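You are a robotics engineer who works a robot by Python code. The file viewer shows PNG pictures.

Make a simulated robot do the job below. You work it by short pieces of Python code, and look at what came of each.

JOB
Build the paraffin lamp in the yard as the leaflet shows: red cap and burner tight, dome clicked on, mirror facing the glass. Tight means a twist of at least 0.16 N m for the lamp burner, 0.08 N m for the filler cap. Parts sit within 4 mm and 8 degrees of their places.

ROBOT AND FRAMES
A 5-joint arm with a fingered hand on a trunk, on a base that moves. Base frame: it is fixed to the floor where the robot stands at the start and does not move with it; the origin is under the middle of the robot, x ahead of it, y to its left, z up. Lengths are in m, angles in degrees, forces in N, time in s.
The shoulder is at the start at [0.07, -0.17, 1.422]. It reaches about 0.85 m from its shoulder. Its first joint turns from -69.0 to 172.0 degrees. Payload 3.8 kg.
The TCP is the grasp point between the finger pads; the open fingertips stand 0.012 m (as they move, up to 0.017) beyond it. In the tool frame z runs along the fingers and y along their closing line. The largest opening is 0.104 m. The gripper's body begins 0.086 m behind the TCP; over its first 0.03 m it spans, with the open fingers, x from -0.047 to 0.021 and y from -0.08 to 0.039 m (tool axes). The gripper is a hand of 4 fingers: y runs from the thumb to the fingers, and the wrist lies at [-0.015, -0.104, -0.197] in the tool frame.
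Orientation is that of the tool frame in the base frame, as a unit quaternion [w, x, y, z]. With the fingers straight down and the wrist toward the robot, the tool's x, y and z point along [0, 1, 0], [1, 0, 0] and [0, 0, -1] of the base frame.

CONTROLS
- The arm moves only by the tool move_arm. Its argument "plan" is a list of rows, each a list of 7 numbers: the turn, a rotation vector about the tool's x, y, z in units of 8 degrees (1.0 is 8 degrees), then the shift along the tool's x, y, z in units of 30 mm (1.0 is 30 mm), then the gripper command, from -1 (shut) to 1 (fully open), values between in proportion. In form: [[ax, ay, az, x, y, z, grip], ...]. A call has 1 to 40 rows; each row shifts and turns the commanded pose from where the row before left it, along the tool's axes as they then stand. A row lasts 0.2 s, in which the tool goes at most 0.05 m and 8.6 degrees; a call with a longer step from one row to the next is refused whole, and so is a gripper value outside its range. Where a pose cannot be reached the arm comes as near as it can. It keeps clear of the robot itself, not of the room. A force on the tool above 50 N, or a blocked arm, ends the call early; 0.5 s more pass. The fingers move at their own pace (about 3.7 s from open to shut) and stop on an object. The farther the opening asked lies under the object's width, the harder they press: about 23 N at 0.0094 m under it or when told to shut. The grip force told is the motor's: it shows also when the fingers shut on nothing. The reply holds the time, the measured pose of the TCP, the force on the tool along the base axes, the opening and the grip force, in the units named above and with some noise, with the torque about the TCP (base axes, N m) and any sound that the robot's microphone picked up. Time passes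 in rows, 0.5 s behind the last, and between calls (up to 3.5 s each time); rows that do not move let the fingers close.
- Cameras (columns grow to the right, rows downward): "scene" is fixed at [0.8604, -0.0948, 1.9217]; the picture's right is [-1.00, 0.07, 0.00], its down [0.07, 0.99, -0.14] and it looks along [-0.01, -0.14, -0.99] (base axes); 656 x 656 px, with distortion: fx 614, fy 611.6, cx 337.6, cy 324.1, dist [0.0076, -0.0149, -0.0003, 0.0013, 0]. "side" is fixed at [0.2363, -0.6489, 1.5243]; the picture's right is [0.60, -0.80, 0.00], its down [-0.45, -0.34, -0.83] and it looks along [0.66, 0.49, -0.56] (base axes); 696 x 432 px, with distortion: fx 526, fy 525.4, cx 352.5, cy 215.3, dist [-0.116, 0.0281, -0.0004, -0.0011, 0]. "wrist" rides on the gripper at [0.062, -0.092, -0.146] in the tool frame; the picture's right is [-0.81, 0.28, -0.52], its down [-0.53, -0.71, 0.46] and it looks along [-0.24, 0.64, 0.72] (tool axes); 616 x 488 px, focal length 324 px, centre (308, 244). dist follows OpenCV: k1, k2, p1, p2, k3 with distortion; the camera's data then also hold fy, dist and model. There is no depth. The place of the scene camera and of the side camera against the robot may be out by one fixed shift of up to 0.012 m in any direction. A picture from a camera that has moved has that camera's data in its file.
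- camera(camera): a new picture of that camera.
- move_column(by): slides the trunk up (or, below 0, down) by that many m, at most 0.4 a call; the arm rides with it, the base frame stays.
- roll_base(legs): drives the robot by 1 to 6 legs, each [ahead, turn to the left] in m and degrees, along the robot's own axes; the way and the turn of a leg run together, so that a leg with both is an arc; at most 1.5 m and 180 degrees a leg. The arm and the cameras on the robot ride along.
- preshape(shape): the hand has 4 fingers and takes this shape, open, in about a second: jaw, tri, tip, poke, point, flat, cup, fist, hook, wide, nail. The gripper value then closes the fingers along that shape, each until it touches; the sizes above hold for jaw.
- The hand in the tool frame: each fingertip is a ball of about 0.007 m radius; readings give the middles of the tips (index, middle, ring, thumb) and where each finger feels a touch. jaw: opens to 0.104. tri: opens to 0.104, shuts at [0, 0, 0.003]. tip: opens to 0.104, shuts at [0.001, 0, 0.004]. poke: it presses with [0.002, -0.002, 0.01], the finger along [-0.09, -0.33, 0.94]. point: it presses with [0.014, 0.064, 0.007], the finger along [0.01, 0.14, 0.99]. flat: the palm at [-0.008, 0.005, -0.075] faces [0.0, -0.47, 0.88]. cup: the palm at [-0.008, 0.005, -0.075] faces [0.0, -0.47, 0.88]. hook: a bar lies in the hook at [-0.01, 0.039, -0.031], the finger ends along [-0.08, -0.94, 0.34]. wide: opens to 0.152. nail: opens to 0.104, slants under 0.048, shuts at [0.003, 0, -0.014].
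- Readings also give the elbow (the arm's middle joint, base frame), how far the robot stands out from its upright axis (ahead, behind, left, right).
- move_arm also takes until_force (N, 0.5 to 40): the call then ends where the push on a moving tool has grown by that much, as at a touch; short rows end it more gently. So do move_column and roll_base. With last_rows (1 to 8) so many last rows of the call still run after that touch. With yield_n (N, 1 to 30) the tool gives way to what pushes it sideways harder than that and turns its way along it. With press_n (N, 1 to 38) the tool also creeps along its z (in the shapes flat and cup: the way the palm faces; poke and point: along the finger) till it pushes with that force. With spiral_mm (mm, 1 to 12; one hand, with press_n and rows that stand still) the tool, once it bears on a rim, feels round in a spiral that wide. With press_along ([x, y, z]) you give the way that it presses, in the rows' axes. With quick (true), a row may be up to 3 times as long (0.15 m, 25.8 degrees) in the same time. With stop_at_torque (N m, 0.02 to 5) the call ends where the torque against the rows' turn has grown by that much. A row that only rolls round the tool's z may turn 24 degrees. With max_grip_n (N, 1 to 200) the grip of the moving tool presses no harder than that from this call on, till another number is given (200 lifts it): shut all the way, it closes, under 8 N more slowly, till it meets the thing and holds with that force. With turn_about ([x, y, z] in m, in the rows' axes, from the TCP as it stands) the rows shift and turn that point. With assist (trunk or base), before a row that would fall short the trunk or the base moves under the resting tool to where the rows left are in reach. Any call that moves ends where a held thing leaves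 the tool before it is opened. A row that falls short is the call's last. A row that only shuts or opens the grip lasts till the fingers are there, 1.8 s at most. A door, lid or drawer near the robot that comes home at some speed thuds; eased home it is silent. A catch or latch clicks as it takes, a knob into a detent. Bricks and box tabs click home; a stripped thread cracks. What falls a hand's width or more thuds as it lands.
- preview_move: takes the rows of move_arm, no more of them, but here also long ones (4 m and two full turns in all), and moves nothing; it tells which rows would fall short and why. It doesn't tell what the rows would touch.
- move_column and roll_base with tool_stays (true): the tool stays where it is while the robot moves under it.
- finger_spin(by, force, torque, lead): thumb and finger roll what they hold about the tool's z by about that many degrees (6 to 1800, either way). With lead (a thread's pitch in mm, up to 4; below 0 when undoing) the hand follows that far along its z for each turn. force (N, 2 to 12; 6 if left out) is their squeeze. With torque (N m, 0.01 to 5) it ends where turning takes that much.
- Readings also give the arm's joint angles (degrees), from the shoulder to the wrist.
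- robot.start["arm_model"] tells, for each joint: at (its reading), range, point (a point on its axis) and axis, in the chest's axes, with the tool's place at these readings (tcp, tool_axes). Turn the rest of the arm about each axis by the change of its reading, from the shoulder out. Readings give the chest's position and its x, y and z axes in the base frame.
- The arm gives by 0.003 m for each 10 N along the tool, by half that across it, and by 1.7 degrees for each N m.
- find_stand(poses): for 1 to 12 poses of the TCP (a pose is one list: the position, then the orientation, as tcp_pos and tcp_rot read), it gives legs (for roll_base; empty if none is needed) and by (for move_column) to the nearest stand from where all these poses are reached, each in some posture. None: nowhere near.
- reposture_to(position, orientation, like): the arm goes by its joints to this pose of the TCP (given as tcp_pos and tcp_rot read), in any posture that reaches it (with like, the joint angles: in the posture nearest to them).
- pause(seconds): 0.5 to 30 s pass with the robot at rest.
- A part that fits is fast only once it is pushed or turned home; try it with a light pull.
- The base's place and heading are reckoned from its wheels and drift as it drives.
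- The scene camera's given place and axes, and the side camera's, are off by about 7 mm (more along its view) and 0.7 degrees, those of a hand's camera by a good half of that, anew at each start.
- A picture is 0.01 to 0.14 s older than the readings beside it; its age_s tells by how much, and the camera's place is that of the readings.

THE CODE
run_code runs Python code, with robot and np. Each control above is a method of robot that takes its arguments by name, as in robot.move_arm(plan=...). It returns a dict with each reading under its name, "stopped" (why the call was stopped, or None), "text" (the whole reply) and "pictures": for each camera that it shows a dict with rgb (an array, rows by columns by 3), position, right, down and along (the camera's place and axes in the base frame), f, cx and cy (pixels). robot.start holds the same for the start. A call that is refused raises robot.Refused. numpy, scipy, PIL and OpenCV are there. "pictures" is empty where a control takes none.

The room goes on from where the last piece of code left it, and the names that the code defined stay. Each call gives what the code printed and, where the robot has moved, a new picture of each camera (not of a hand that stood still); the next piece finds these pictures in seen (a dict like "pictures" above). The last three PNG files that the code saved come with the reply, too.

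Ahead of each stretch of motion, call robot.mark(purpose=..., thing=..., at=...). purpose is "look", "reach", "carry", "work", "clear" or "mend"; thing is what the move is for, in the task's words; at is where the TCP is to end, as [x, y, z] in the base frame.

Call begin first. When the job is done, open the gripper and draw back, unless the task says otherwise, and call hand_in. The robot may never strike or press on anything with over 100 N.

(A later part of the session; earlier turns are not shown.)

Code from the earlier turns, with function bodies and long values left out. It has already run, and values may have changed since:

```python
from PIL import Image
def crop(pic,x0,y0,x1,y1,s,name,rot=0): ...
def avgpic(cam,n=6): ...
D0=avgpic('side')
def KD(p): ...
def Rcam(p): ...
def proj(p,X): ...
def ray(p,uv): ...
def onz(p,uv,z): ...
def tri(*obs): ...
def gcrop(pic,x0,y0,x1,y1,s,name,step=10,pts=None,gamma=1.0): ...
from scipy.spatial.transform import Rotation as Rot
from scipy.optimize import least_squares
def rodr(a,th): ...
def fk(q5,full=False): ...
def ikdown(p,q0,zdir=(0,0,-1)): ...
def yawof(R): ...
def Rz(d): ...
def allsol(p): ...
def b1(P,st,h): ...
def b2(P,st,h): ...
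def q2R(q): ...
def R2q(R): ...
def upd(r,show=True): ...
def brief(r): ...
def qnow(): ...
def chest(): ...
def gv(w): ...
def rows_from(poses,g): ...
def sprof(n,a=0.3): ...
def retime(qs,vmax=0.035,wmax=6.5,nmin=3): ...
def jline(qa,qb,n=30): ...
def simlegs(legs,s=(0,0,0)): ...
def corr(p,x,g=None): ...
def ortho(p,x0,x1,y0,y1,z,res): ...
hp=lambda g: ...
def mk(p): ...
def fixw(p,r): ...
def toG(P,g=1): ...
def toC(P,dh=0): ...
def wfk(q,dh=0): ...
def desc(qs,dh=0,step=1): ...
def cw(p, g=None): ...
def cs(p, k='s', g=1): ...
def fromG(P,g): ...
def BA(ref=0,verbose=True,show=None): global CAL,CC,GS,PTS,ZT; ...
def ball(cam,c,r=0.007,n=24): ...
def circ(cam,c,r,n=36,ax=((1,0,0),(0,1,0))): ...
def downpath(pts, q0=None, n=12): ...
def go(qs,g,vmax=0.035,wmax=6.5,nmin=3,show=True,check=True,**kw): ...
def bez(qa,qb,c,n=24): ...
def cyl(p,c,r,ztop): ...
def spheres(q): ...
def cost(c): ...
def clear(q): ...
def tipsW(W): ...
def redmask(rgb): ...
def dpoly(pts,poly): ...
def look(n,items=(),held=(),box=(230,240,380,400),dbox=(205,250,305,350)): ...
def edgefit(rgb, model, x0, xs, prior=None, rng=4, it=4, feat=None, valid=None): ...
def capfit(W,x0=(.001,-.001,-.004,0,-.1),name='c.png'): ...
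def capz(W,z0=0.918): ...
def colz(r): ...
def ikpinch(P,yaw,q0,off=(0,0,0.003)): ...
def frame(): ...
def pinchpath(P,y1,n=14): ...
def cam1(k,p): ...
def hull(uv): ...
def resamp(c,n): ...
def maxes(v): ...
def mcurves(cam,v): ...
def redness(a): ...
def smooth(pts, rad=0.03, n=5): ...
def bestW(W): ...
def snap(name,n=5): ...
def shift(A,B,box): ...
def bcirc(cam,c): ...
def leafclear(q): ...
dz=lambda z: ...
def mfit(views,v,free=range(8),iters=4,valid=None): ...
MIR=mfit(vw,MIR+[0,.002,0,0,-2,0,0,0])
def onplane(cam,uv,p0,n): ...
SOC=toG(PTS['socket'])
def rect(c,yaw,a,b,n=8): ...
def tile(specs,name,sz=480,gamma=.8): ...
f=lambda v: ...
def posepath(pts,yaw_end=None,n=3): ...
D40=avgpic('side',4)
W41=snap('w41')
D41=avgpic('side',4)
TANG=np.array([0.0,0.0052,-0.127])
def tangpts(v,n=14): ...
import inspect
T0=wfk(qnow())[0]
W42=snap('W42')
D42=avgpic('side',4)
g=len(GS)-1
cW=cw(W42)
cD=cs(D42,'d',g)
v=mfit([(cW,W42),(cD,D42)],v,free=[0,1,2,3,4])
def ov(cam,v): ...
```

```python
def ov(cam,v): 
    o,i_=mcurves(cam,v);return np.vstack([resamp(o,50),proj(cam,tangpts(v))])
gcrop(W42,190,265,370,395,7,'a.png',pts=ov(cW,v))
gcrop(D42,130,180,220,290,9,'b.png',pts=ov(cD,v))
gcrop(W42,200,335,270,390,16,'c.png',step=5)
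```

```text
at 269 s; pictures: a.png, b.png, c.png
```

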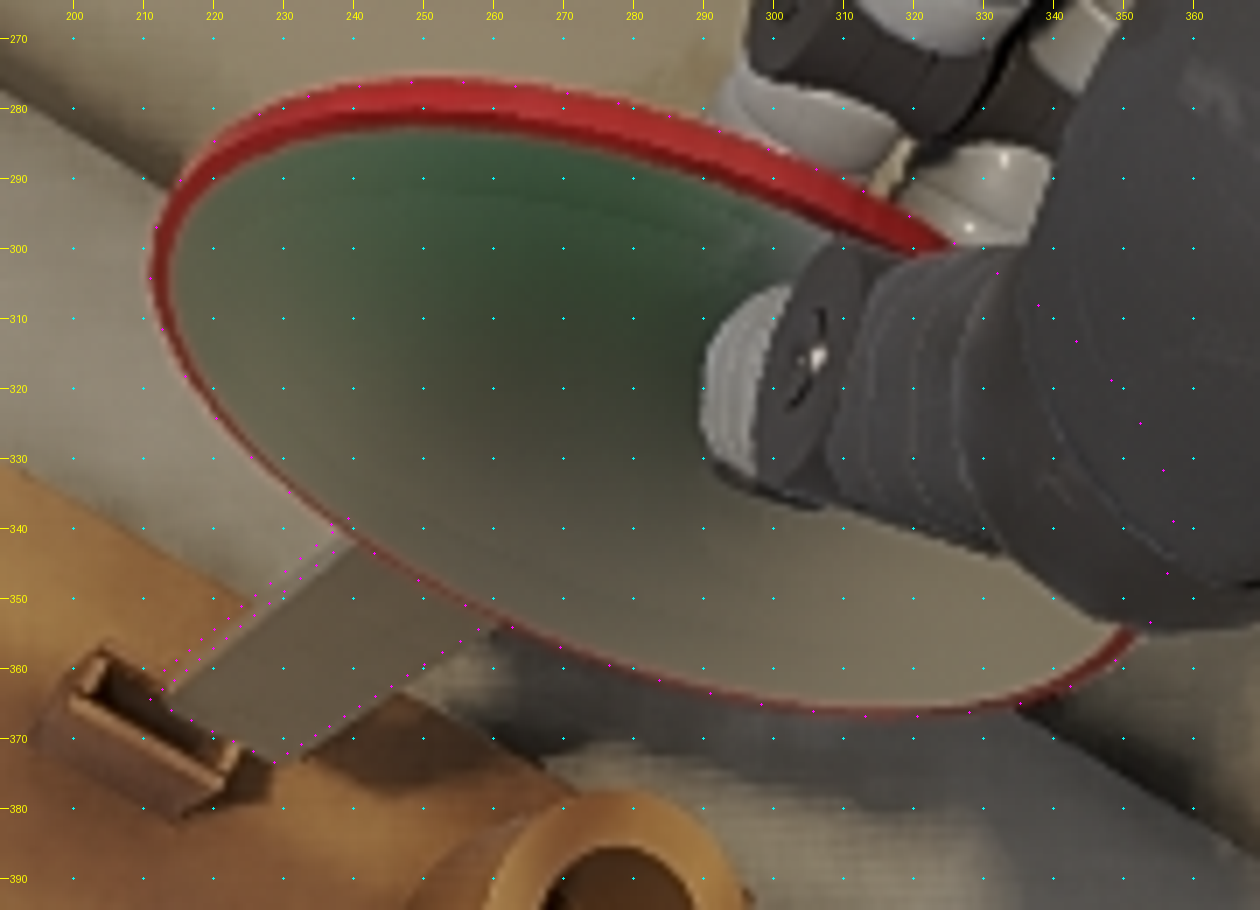

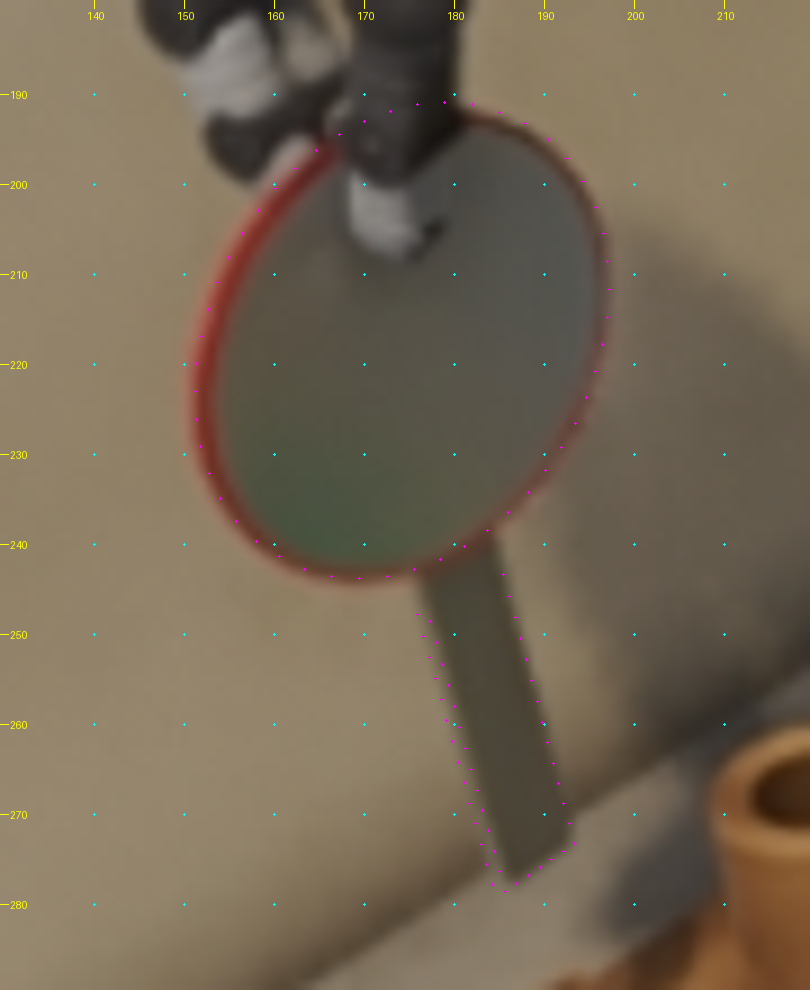

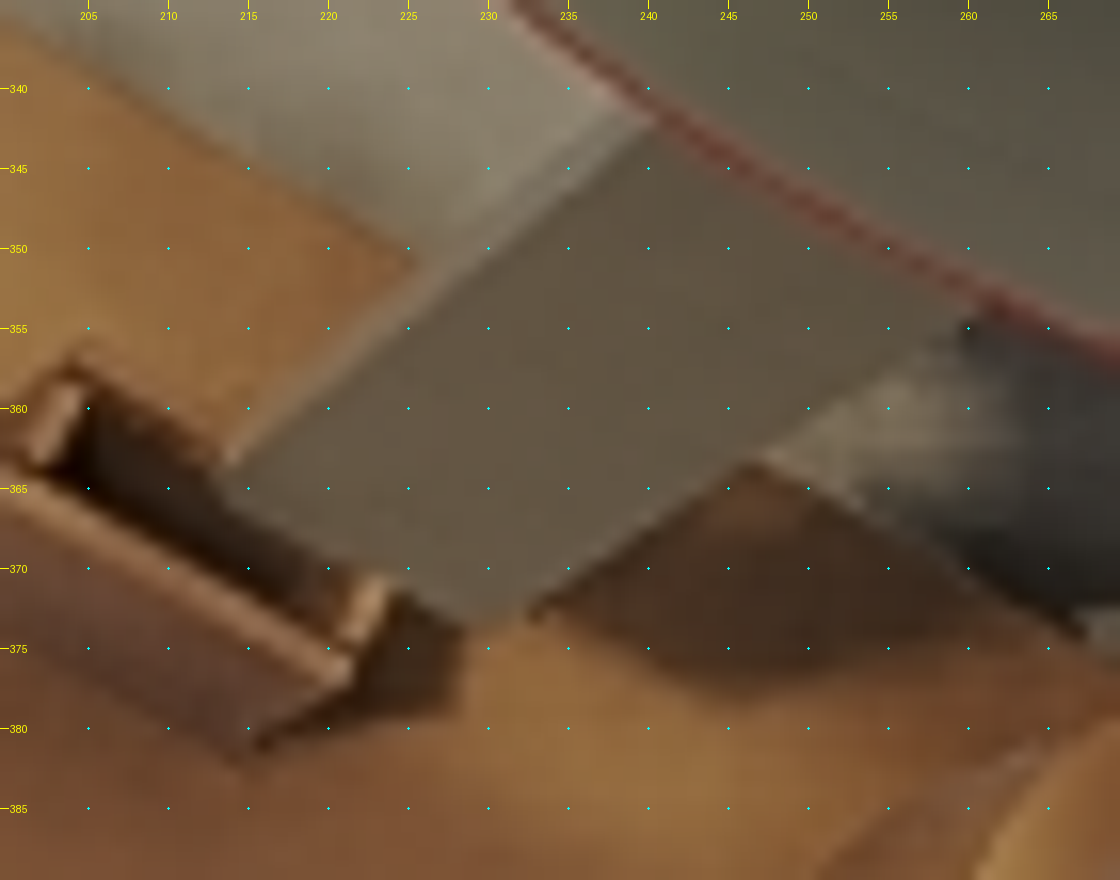

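```python
A,e1=tri((cW,(212.8,365.2)),(cD,(185.8,278.0)));B,e2=tri((cW,(229.5,374.3)),(cD,(193.3,273.0)))
print(A,e1,B,e2,np.linalg.norm(A-B))
Rm=maxes(v);tipm=v[:3]+Rm@TANG;print('model tip',tipm,'tri tip',(A+B)/2+Rm[:,1]*.0015)
Tt,Rt=W42['tcp'],W42['Rt']
tipw=(tipm+(A+B)/2+Rm[:,1]*.0015)/2
TIPT=Rt.T@(tipw-Tt);RMT=Rt.T@Rm;print(TIPT,Rot.from_matrix(Rt).as_euler('ZYX',degrees=True))
print(SOC)
def mirik(tip,q0,w=(1,1,1),dh=0,yaw=-3.0):
    def f(q):
        T,R,_=wfk(q,dh);e=Rot.from_matrix(Rz(yaw).T@R@RMT).as_rotvec(degrees=True)
        return np.r_[(T+R@TIPT-tip)*1e4,e*np.array(w)]
    s=least_squares(f,q0);T,R,_=wfk(s.x,dh);return s.x,Rot.from_matrix(Rz(yaw).T@R@RMT).as_rotvec(degrees=True),T,yawof(R)
for dh in(0,-.05,-.1):
  for w in((1,1,1),(1,1,3),(1,3,1)):
    print(dh,w,*[np.round(a,3) for a in mirik(np.array([SOC[0],SOC[1],.903]),qnow(),w,dh)])
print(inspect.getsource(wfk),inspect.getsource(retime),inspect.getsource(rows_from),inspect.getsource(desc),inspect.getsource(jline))
```

```text
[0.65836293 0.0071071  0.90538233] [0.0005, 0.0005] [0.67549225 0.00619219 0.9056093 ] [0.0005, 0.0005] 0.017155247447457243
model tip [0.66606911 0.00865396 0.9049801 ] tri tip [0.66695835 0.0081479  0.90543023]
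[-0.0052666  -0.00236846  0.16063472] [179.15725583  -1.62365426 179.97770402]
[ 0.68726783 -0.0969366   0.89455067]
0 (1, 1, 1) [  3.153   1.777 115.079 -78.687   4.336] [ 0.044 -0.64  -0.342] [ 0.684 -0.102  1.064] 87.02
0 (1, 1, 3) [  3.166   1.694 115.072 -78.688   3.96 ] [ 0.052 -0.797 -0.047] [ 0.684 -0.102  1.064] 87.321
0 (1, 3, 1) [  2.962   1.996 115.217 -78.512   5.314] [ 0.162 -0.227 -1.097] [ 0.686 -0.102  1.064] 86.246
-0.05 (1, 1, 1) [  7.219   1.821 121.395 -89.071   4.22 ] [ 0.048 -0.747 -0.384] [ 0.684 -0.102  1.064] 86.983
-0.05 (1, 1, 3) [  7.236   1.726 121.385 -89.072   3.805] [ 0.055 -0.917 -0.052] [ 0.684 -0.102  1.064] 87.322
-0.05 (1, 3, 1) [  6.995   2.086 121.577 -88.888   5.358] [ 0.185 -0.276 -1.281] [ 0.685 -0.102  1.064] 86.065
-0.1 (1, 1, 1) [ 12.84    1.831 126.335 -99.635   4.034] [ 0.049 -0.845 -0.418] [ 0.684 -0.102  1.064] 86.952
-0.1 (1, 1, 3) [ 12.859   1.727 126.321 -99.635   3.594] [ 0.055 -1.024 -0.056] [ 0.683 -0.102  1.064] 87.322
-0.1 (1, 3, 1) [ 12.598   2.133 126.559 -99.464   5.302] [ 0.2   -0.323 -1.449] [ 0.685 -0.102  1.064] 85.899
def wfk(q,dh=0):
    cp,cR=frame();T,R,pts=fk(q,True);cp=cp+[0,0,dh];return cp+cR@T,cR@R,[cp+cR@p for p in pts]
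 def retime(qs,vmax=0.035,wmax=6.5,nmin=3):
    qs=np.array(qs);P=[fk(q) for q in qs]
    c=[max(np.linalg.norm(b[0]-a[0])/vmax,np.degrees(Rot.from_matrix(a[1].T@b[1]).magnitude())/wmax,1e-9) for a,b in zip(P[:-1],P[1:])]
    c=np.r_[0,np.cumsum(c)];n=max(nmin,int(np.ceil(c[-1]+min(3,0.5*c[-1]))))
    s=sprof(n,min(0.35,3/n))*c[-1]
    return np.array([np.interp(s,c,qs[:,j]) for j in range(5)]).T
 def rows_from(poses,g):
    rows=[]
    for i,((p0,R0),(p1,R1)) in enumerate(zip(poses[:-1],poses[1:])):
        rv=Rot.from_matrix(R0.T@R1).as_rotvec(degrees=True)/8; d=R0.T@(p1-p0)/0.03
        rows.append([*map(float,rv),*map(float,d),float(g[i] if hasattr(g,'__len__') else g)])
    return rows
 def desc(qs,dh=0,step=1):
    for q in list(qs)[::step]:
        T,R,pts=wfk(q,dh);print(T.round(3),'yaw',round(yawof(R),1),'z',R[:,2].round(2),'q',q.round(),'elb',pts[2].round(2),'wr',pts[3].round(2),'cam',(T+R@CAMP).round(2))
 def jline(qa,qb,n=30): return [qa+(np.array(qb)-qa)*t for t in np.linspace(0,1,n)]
at 269 s; pictures: none, as the robot has not moved
```

```python
q0=qnow();T,R,_=wfk(q0);tip0=T+R@TIPT;print(tip0)
tgt=np.array([SOC[0],SOC[1]+.0002,.9015])
qe=mirik(tgt,q0)[0]
qs=[]
for t in np.linspace(0,1,25):
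    q=q0+(qe-q0)*t;want=tip0+(tgt-tip0)*t+[0,0,.012*np.sin(np.pi*t**1.5)]
    def f(x):
        T,R,_=wfk(x);return np.r_[(T+R@TIPT-want)*1e3,(x-q)*.02,((x[0]+x[2]+x[3])-(q[0]+q[2]+q[3]))]
    qs.append(least_squares(f,q).x)
desc(qs,step=6)
robot.mark(purpose="carry",thing="mirror",at=[0.684,-0.102,1.03])
r=go(qs,-1,vmax=0.02,show='all')
W43=snap('W43');D43=avgpic('side',4)
cW=cw(W43);cD=cs(D43,'d',g)
def tangw(W,n=10):
    T,R=W['tcp'],W['Rt'];tip=T+R@TIPT;Rm=R@RMT
    return np.array([tip+Rm@[sx*.009,sy*.0015,z] for sx,sy in((-1,-1),(1,-1),(-1,1)) for z in np.linspace(0,.06,n)]+[tip+Rm@[x,-.0015,0] for x in np.linspace(-.009,.009,7)])
def socpts(): return np.vstack([rect(SOC[:3],-3,.0125,.0055,6),rect(SOC[:3],-3,.0095,.0025,4)])
gcrop(W43,180,330,270,400,13,'a.png',step=5,pts=proj(cW,np.vstack([tangw(W43),socpts()])))
gcrop(D43,215,265,265,315,18,'b.png',step=5,pts=proj(cD,np.vstack([tangw(W43),socpts()])))
print(W43['tcp']+W43['Rt']@TIPT)
```

```text
[0.66655758 0.00840617 0.90517119]
[0.666 0.011 1.066] yaw 89.1 z [-0.03  0.   -1.  ] q [ 23.  -0.  89. -75.   2.] elb [ 0.69 -0.37  1.18] wr [ 0.68 -0.09  1.26] cam [ 0.61 -0.08  1.21]
[ 0.671 -0.017  1.07 ] yaw 88.5 z [-0.03  0.01 -1.  ] q [ 18.  -0.  97. -77.   3.] elb [ 0.69 -0.39  1.17] wr [ 0.69 -0.12  1.27] cam [ 0.61 -0.11  1.22]
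[ 0.676 -0.045  1.075] yaw 87.9 z [-0.02  0.02 -1.  ] q [ 14.   1. 104. -80.   3.] elb [ 0.69 -0.42  1.16] wr [ 0.69 -0.16  1.27] cam [ 0.61 -0.14  1.22]
[ 0.68  -0.073  1.074] yaw 87.4 z [-0.02  0.03 -1.  ] q [  9.   1. 111. -80.   4.] elb [ 0.7  -0.45  1.15] wr [ 0.69 -0.19  1.27] cam [ 0.62 -0.17  1.22]
[ 0.684 -0.101  1.062] yaw 87.0 z [-0.01  0.05 -1.  ] q [  3.   2. 115. -78.   4.] elb [ 0.7  -0.48  1.15] wr [ 0.7  -0.22  1.25] cam [ 0.62 -0.2   1.21]
t: 271.5
tcp_pos: [0.6823, -0.1027, 1.0621]
tcp_rot: [-0.009, 0.025, 0.999, 0.024]
wrist_force: [0.1, 0.4, -1.5]
ft_torque: [0.01, -0.03, 0.02]
finger_gap: 0.0
gripper_force: 6.5
shape: tri
fingertips: [[0.0098, 0.0071, 0.0035], [-0.0076, 0.0067, 0.0042], [-0.0249, -0.0041, -0.0664], [0.0002, -0.0069, 0.004]]
touch: [[0.009, 0.0019, 0.0042], [-0.0082, 0.0017, 0.0041], -, [0.0002, -0.0013, 0.0034]]
joint angles: [3.0, 1.6, 0.0, 115.0, 0.0, -78.4, 4.2]
elbow: [0.7022, -0.482, 1.1469]
joints allow a turn about the tool's z of: [0.0, 0.0]
trunk travel left (down, up): [-0.938, 0.002]
robot x, y, heading: [0.5251, -0.601, 90.4]
stands out: [0.542, 0.272, 0.309, 0.309]
chest position: [0.5227, -0.598, 1.484]
chest axes: [[-0.0086, 1.0, -0.0002], [-1.0, -0.0086, 0.0002], [0.0002, 0.0002, 1.0]]
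[ 0.68501612 -0.0972172   0.90195999]
at 272 s; pictures: scene, wrist, side, a.png, b.png
```

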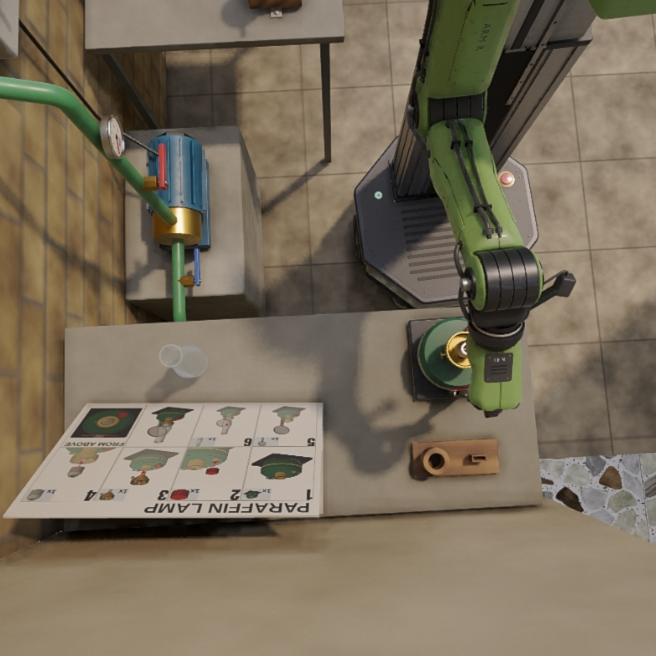

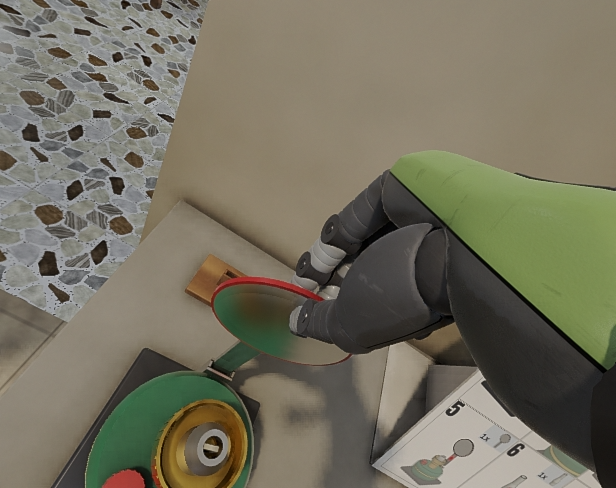

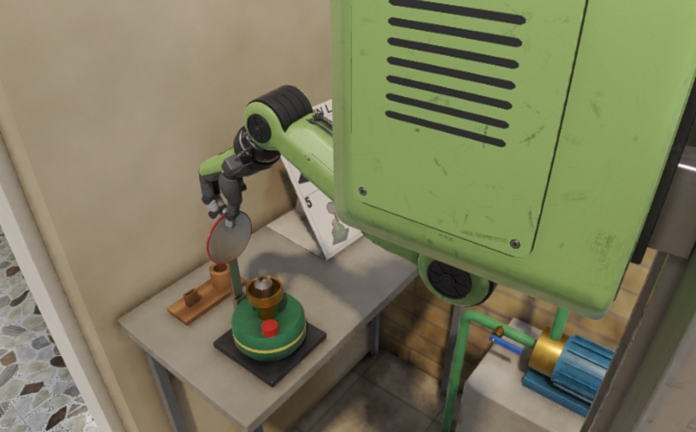

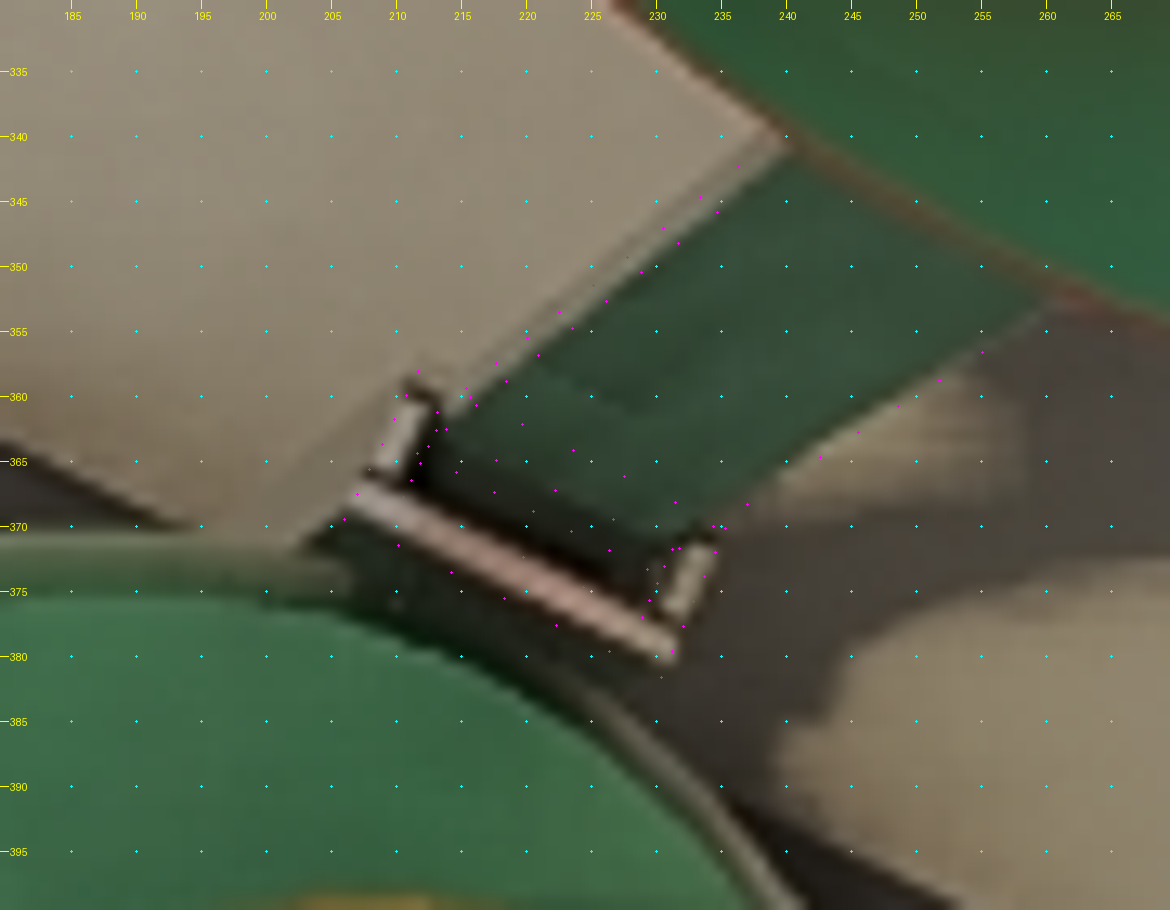

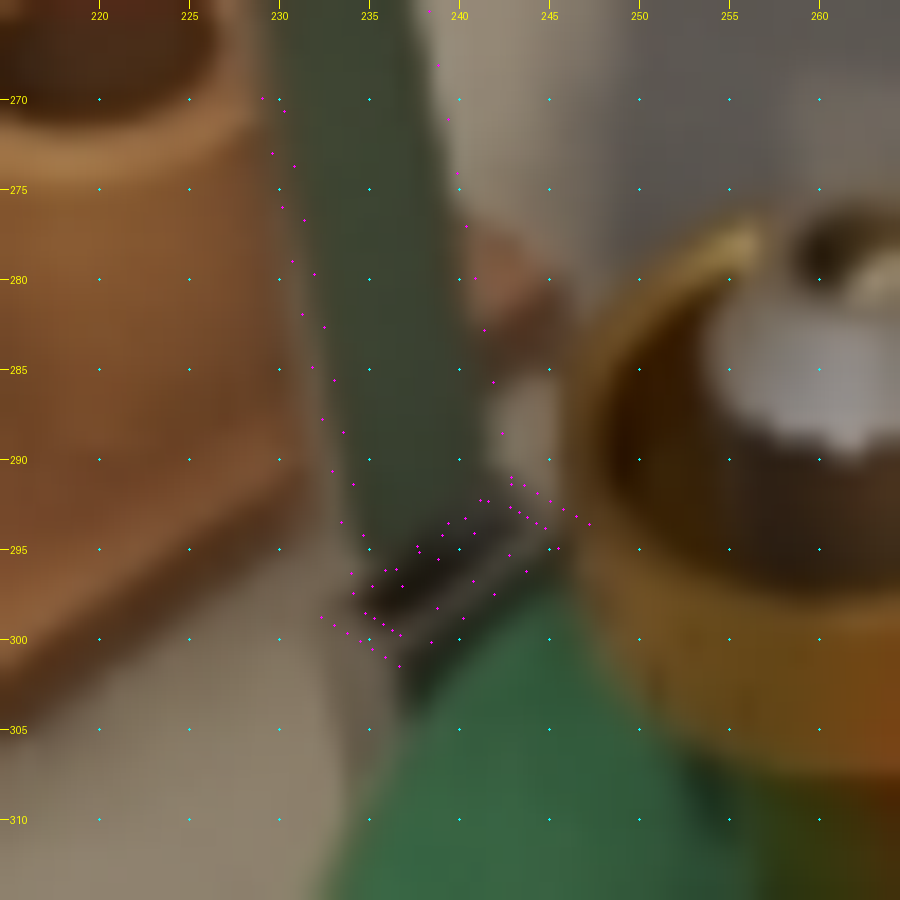

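```python
gcrop(W43,200,350,245,385,26,'a.png',step=5,gamma=.55)
gcrop(D43,225,283,252,308,34,'b.png',step=5,gamma=.55)
T,R=W43['tcp'],W43['Rt'];v2=v.copy();v2[:3]=T+R@(W42['Rt'].T@(v[:3]-W42['tcp']));v2[3]=-3;v2[4]=0.3
v2=mfit([(cW,W43),(cD,D43)],v2,free=[0,1,2,3,4])
sw=(onz(cW,(210.3,363.1),.8946)+onz(cW,(232.3,374.2),.8946))/2;print('socket wrist',sw,onz(cW,(206.8,367.2),.8946),onz(cW,(231.2,379.8),.8946))
for z in(.901,.902,.903):
    a,b=onz(cW,(212.8,363.4),z),onz(cW,(229.8,372.3),z);print(z,a,b,(a+b)/2+[0,.0015,0]-sw)
print(onz(cD,(234.9,296.2),.902),onz(cD,(242.0,291.6),.902))
```

```text
[ 0.6826 -0.1018  1.0289 -1.769   1.8102  0.0458  0.0025  0.0437] 0.27 [25, 21]
socket wrist [ 0.68721058 -0.09594519  0.8946    ] [ 0.67431446 -0.09978914  0.8946    ] [ 0.69960222 -0.10139866  0.8946    ]
0.901 [ 0.67675516 -0.09678617  0.901     ] [ 0.69425223 -0.09792538  0.901     ] [-1.70688072e-03  8.94111055e-05  6.40000000e-03]
0.902 [ 0.67656839 -0.09710904  0.902     ] [ 0.69400709 -0.09824445  0.902     ] [-0.00192284 -0.00023155  0.0074    ]
0.903 [ 0.67638162 -0.0974319   0.903     ] [ 0.69376195 -0.09856351  0.903     ] [-0.00213879 -0.00055252  0.0084    ]
[ 0.67717588 -0.09627667  0.902     ] [ 0.69268698 -0.09821469  0.902     ]
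at 272 s; pictures: a.png, b.png
```

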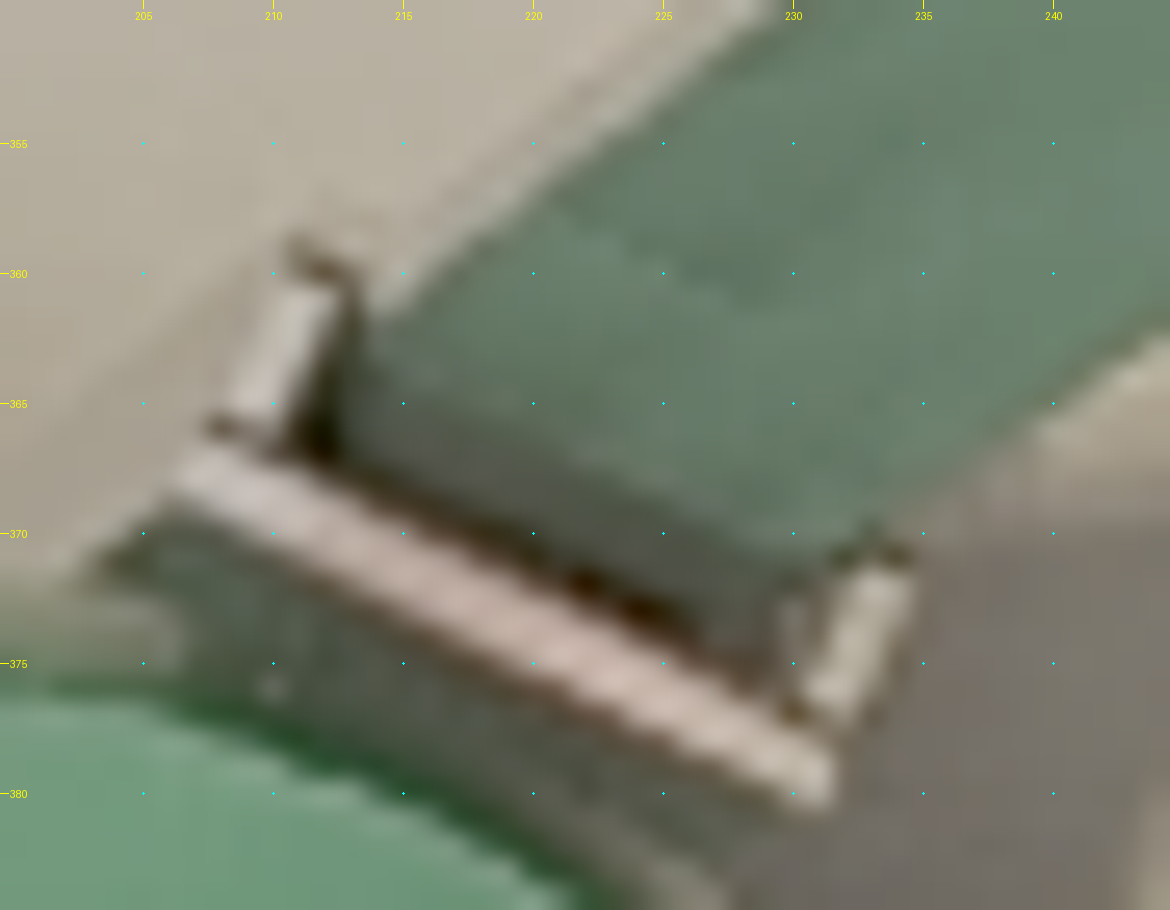

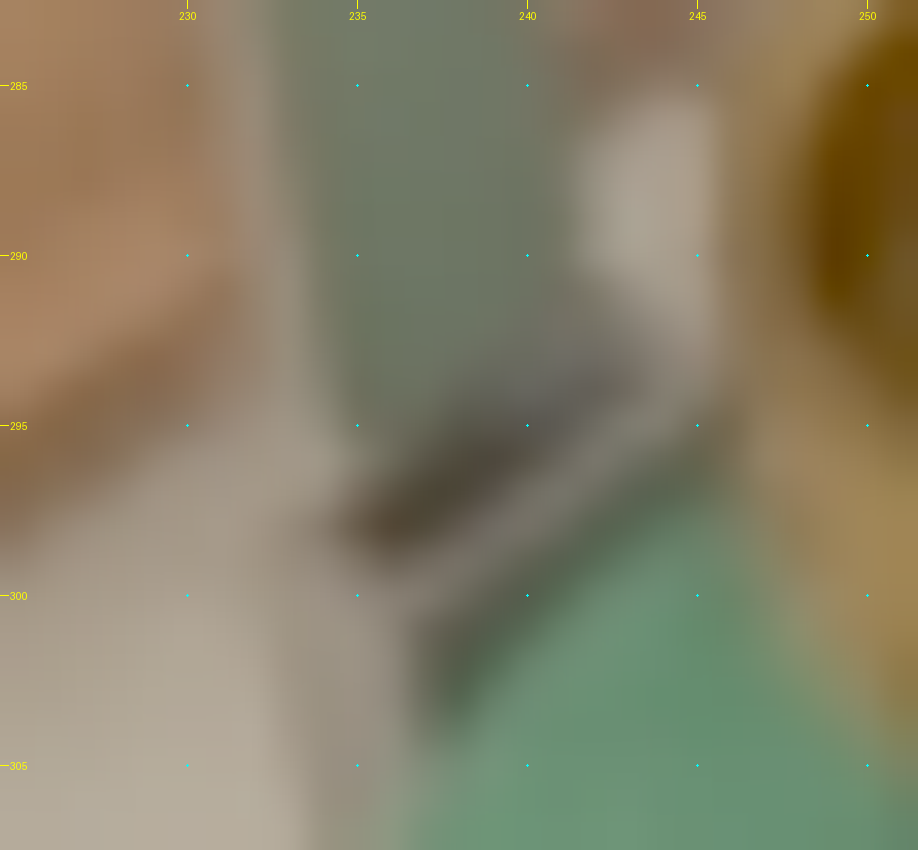

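```python
def tipmove(d,n=6,drot=(0,0,0)):
    q0=qnow();T,R,_=wfk(q0);tip0=T+R@TIPT;qs=[q0]
    for t in np.linspace(0,1,n)[1:]:
        Rw=Rot.from_rotvec(np.array(drot)*t,degrees=True).as_matrix()@R
        def f(x):
            T2,R2,_=wfk(x);return np.r_[(T2+R2@TIPT-tip0-np.array(d)*t)*1e4,Rot.from_matrix(R2@Rw.T).as_rotvec(degrees=True)]
        qs.append(least_squares(f,qs[-1]).x)
    return qs
qs=tipmove([.0021,-.0003,-.004])
r=go(qs,-1,show='all')
W44=snap('W44');D44=avgpic('side',4)
cW=cw(W44);cD=cs(D44,'d',g)
gcrop(W44,200,350,245,385,26,'a.png',step=5,gamma=.55)
gcrop(D44,225,283,252,308,34,'b.png',step=5,gamma=.55)
print(W44['tcp']+W44['Rt']@TIPT)
```

```text
t: 272.5
tcp_pos: [0.6862, -0.1026, 1.058]
tcp_rot: [-0.008, 0.026, 0.999, 0.023]
wrist_force: [-0.1, -0.4, -0.2]
ft_torque: [-0.03, 0.0, -0.02]
finger_gap: 0.0
gripper_force: 6.5
shape: tri
fingertips: [[0.0098, 0.0071, 0.0035], [-0.0076, 0.0067, 0.0042], [-0.0249, -0.0041, -0.0664], [0.0002, -0.0069, 0.004]]
touch: [[0.0089, 0.0019, 0.0046], [-0.008, 0.0016, 0.0038], -, [0.0007, -0.0012, 0.0038]]
joint angles: [2.6, 1.9, 0.0, 114.6, 0.0, -77.7, 4.4]
elbow: [0.7016, -0.4834, 1.1467]
joints allow a turn about the tool's z of: [0.0, 0.0]
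trunk travel left (down, up): [-0.938, 0.002]
robot x, y, heading: [0.5251, -0.601, 90.4]
stands out: [0.541, 0.272, 0.309, 0.309]
chest position: [0.5227, -0.5982, 1.484]
chest axes: [[-0.0086, 1.0, 0.0], [-1.0, -0.0086, 0.0002], [0.0002, 0.0, 1.0]]
[ 0.68854602 -0.09799084  0.89795959]
at 273 s; pictures: scene, wrist, side, a.png, b.png
```

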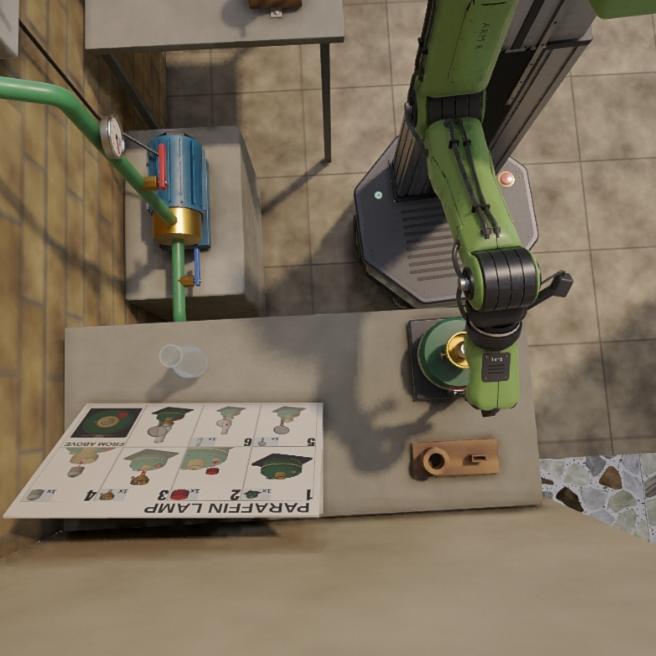

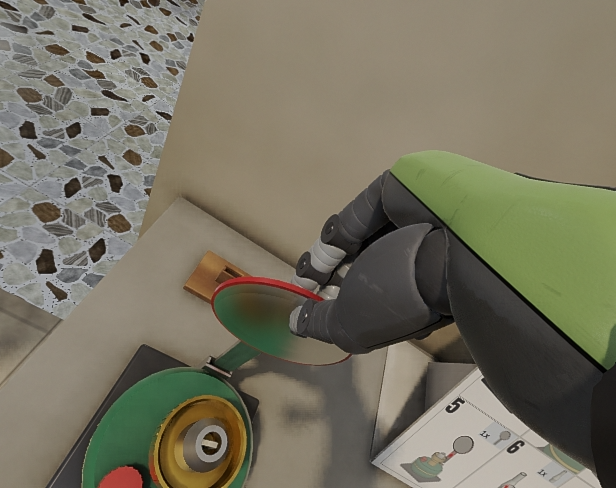

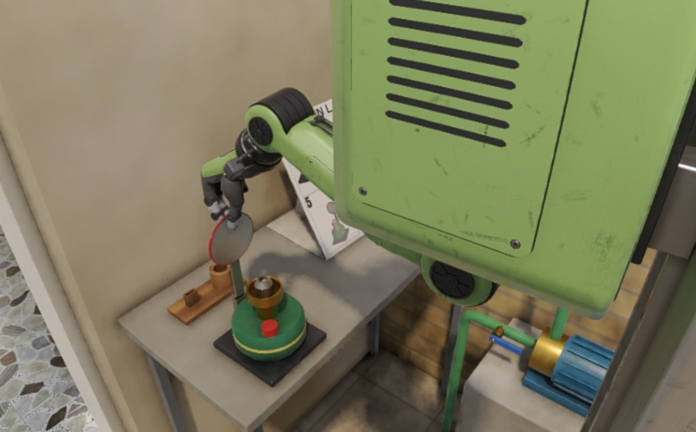

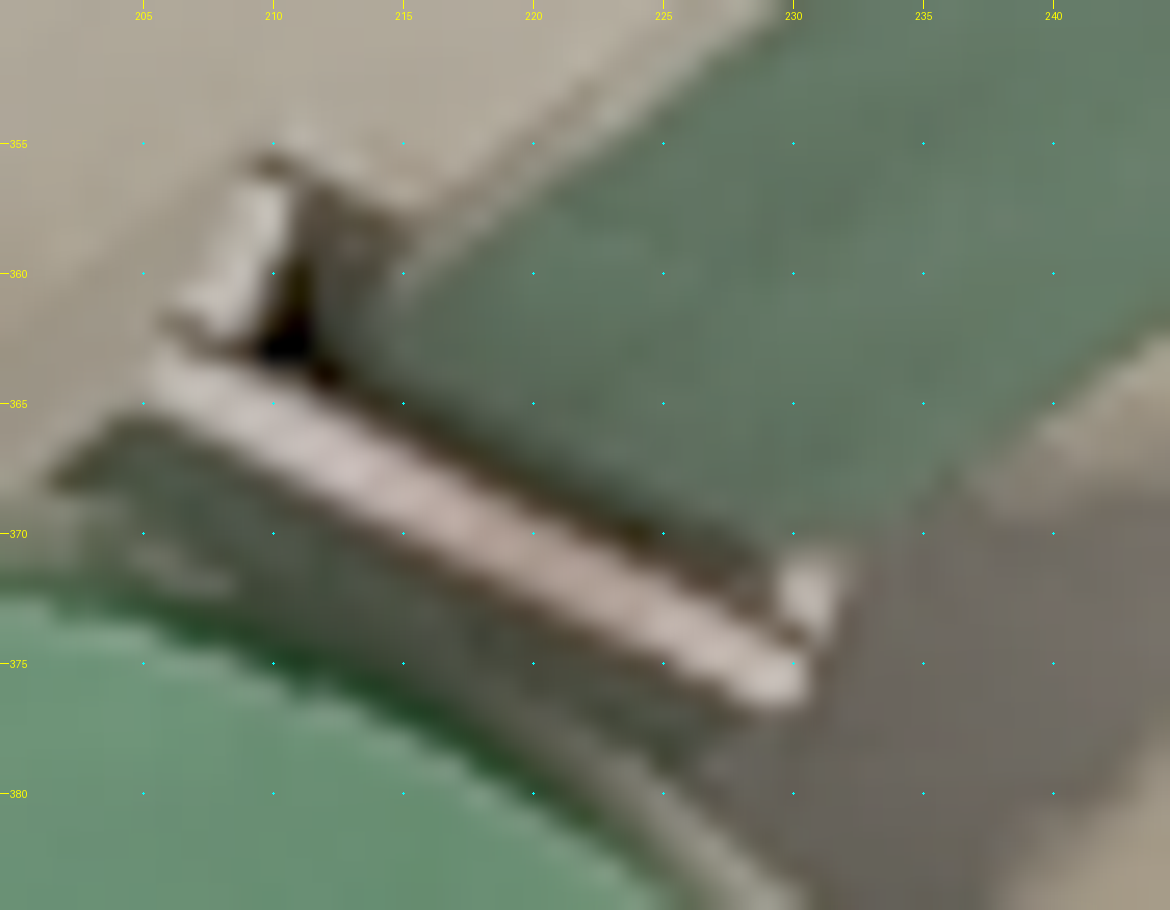

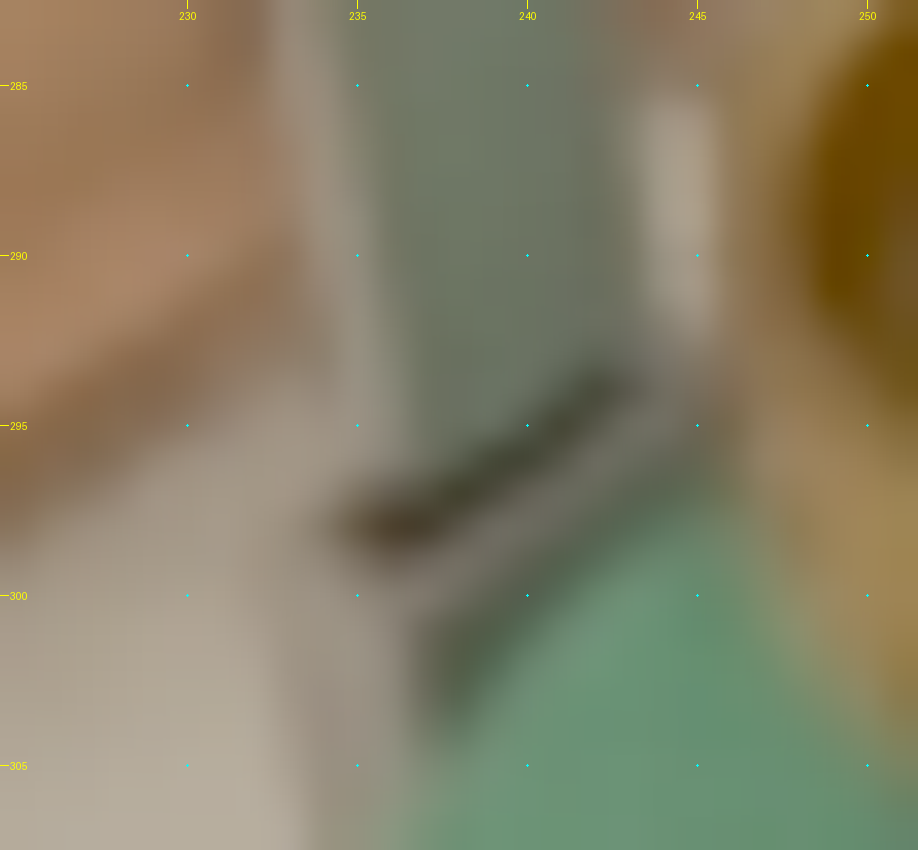

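```python
sw=(onz(cW,(208.8,359.3),.8946)+onz(cW,(231.3,370.4),.8946))/2;print('socket wrist',sw)
for z in(.897,.898,.899):
    a,b=onz(cW,(213.2,362.7),z),onz(cW,(230.0,371.2),z);print(z,a,b,(a+b)/2+[0,.0015,0]-sw)
print('slot ends',onz(cW,(210.0,359.8),.8936),onz(cW,(229.8,370.0),.8936))
print(onz(cD,(236.5,297.3),.898),onz(cD,(243.6,292.4),.898))
print(shift(D43,D44,(225,262,246,274)),shift(W43,W44,(225,335,262,360)))
```

```text
socket wrist [ 0.68750475 -0.09541351  0.8946    ]
0.897 [ 0.68036643 -0.096861    0.897     ] [ 0.6976037  -0.09777487  0.897     ] [ 0.00148032 -0.00040442  0.0024    ]
0.898 [ 0.68017248 -0.09718439  0.898     ] [ 0.69735221 -0.09809521  0.898     ] [ 0.0012576  -0.00072628  0.0034    ]
0.899 [ 0.67997854 -0.09750778  0.899     ] [ 0.69710071 -0.09841555  0.899     ] [ 0.00103488 -0.00104815  0.0044    ]
slot ends [ 0.67729077 -0.09457127  0.8936    ] [ 0.697875   -0.09579029  0.8936    ]
[ 0.67954513 -0.09705814  0.898     ] [ 0.69567012 -0.09850752  0.898     ]
(1.5, -1.5, 0.955) (0.2, -0.1, 0.996)
at 273 s; pictures: none, as the robot has not moved
```

```python
r=upd(robot.move_column(by=-0.062,until_force=3),'all')
W45=snap('W45');D45=avgpic('side',4)
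cW=cw(W45);cD=cs(D45,'d',g)
gcrop(W45,190,265,370,405,7,'a.png',gamma=.8)
gcrop(D45,195,205,295,325,8,'b.png',gamma=.8)
print(W45['tcp']+W45['Rt']@TIPT)
```

```text
t: 275.6
tcp_pos: [0.6849, -0.1018, 1.0199]
tcp_rot: [-0.008, 0.026, 0.999, 0.022]
wrist_force: [0.2, 0.2, -0.2]
ft_torque: [-0.02, -0.01, 0.03]
finger_gap: 0.0
gripper_force: 7.7
shape: tri
fingertips: [[0.0082, 0.0079, 0.004], [-0.0076, 0.0067, 0.0042], [-0.0249, -0.0041, -0.0664], [0.0013, -0.0055, 0.0032]]
touch: [[0.0077, 0.0032, 0.0031], [-0.0077, 0.0027, 0.003], -, [0.001, -0.0009, 0.0034]]
joint angles: [2.8, 1.9, 0.0, 114.5, 0.0, -77.7, 4.3]
elbow: [0.702, -0.483, 1.1098]
trunk travel left (down, up): [-0.899, 0.041]
robot x, y, heading: [0.5251, -0.601, 90.4]
stands out: [0.543, 0.272, 0.309, 0.309]
chest position: [0.5231, -0.5972, 1.4465]
chest axes: [[-0.0086, 1.0, -0.0005], [-1.0, -0.0086, 0.0002], [0.0002, 0.0005, 1.0]]
stopped: the force on the tool changed by as much as was asked; the commanded pose is now the measured one
[ 0.68798246 -0.09675968  0.85979753]
at 276 s; pictures: scene, wrist, side, a.png, b.png
```

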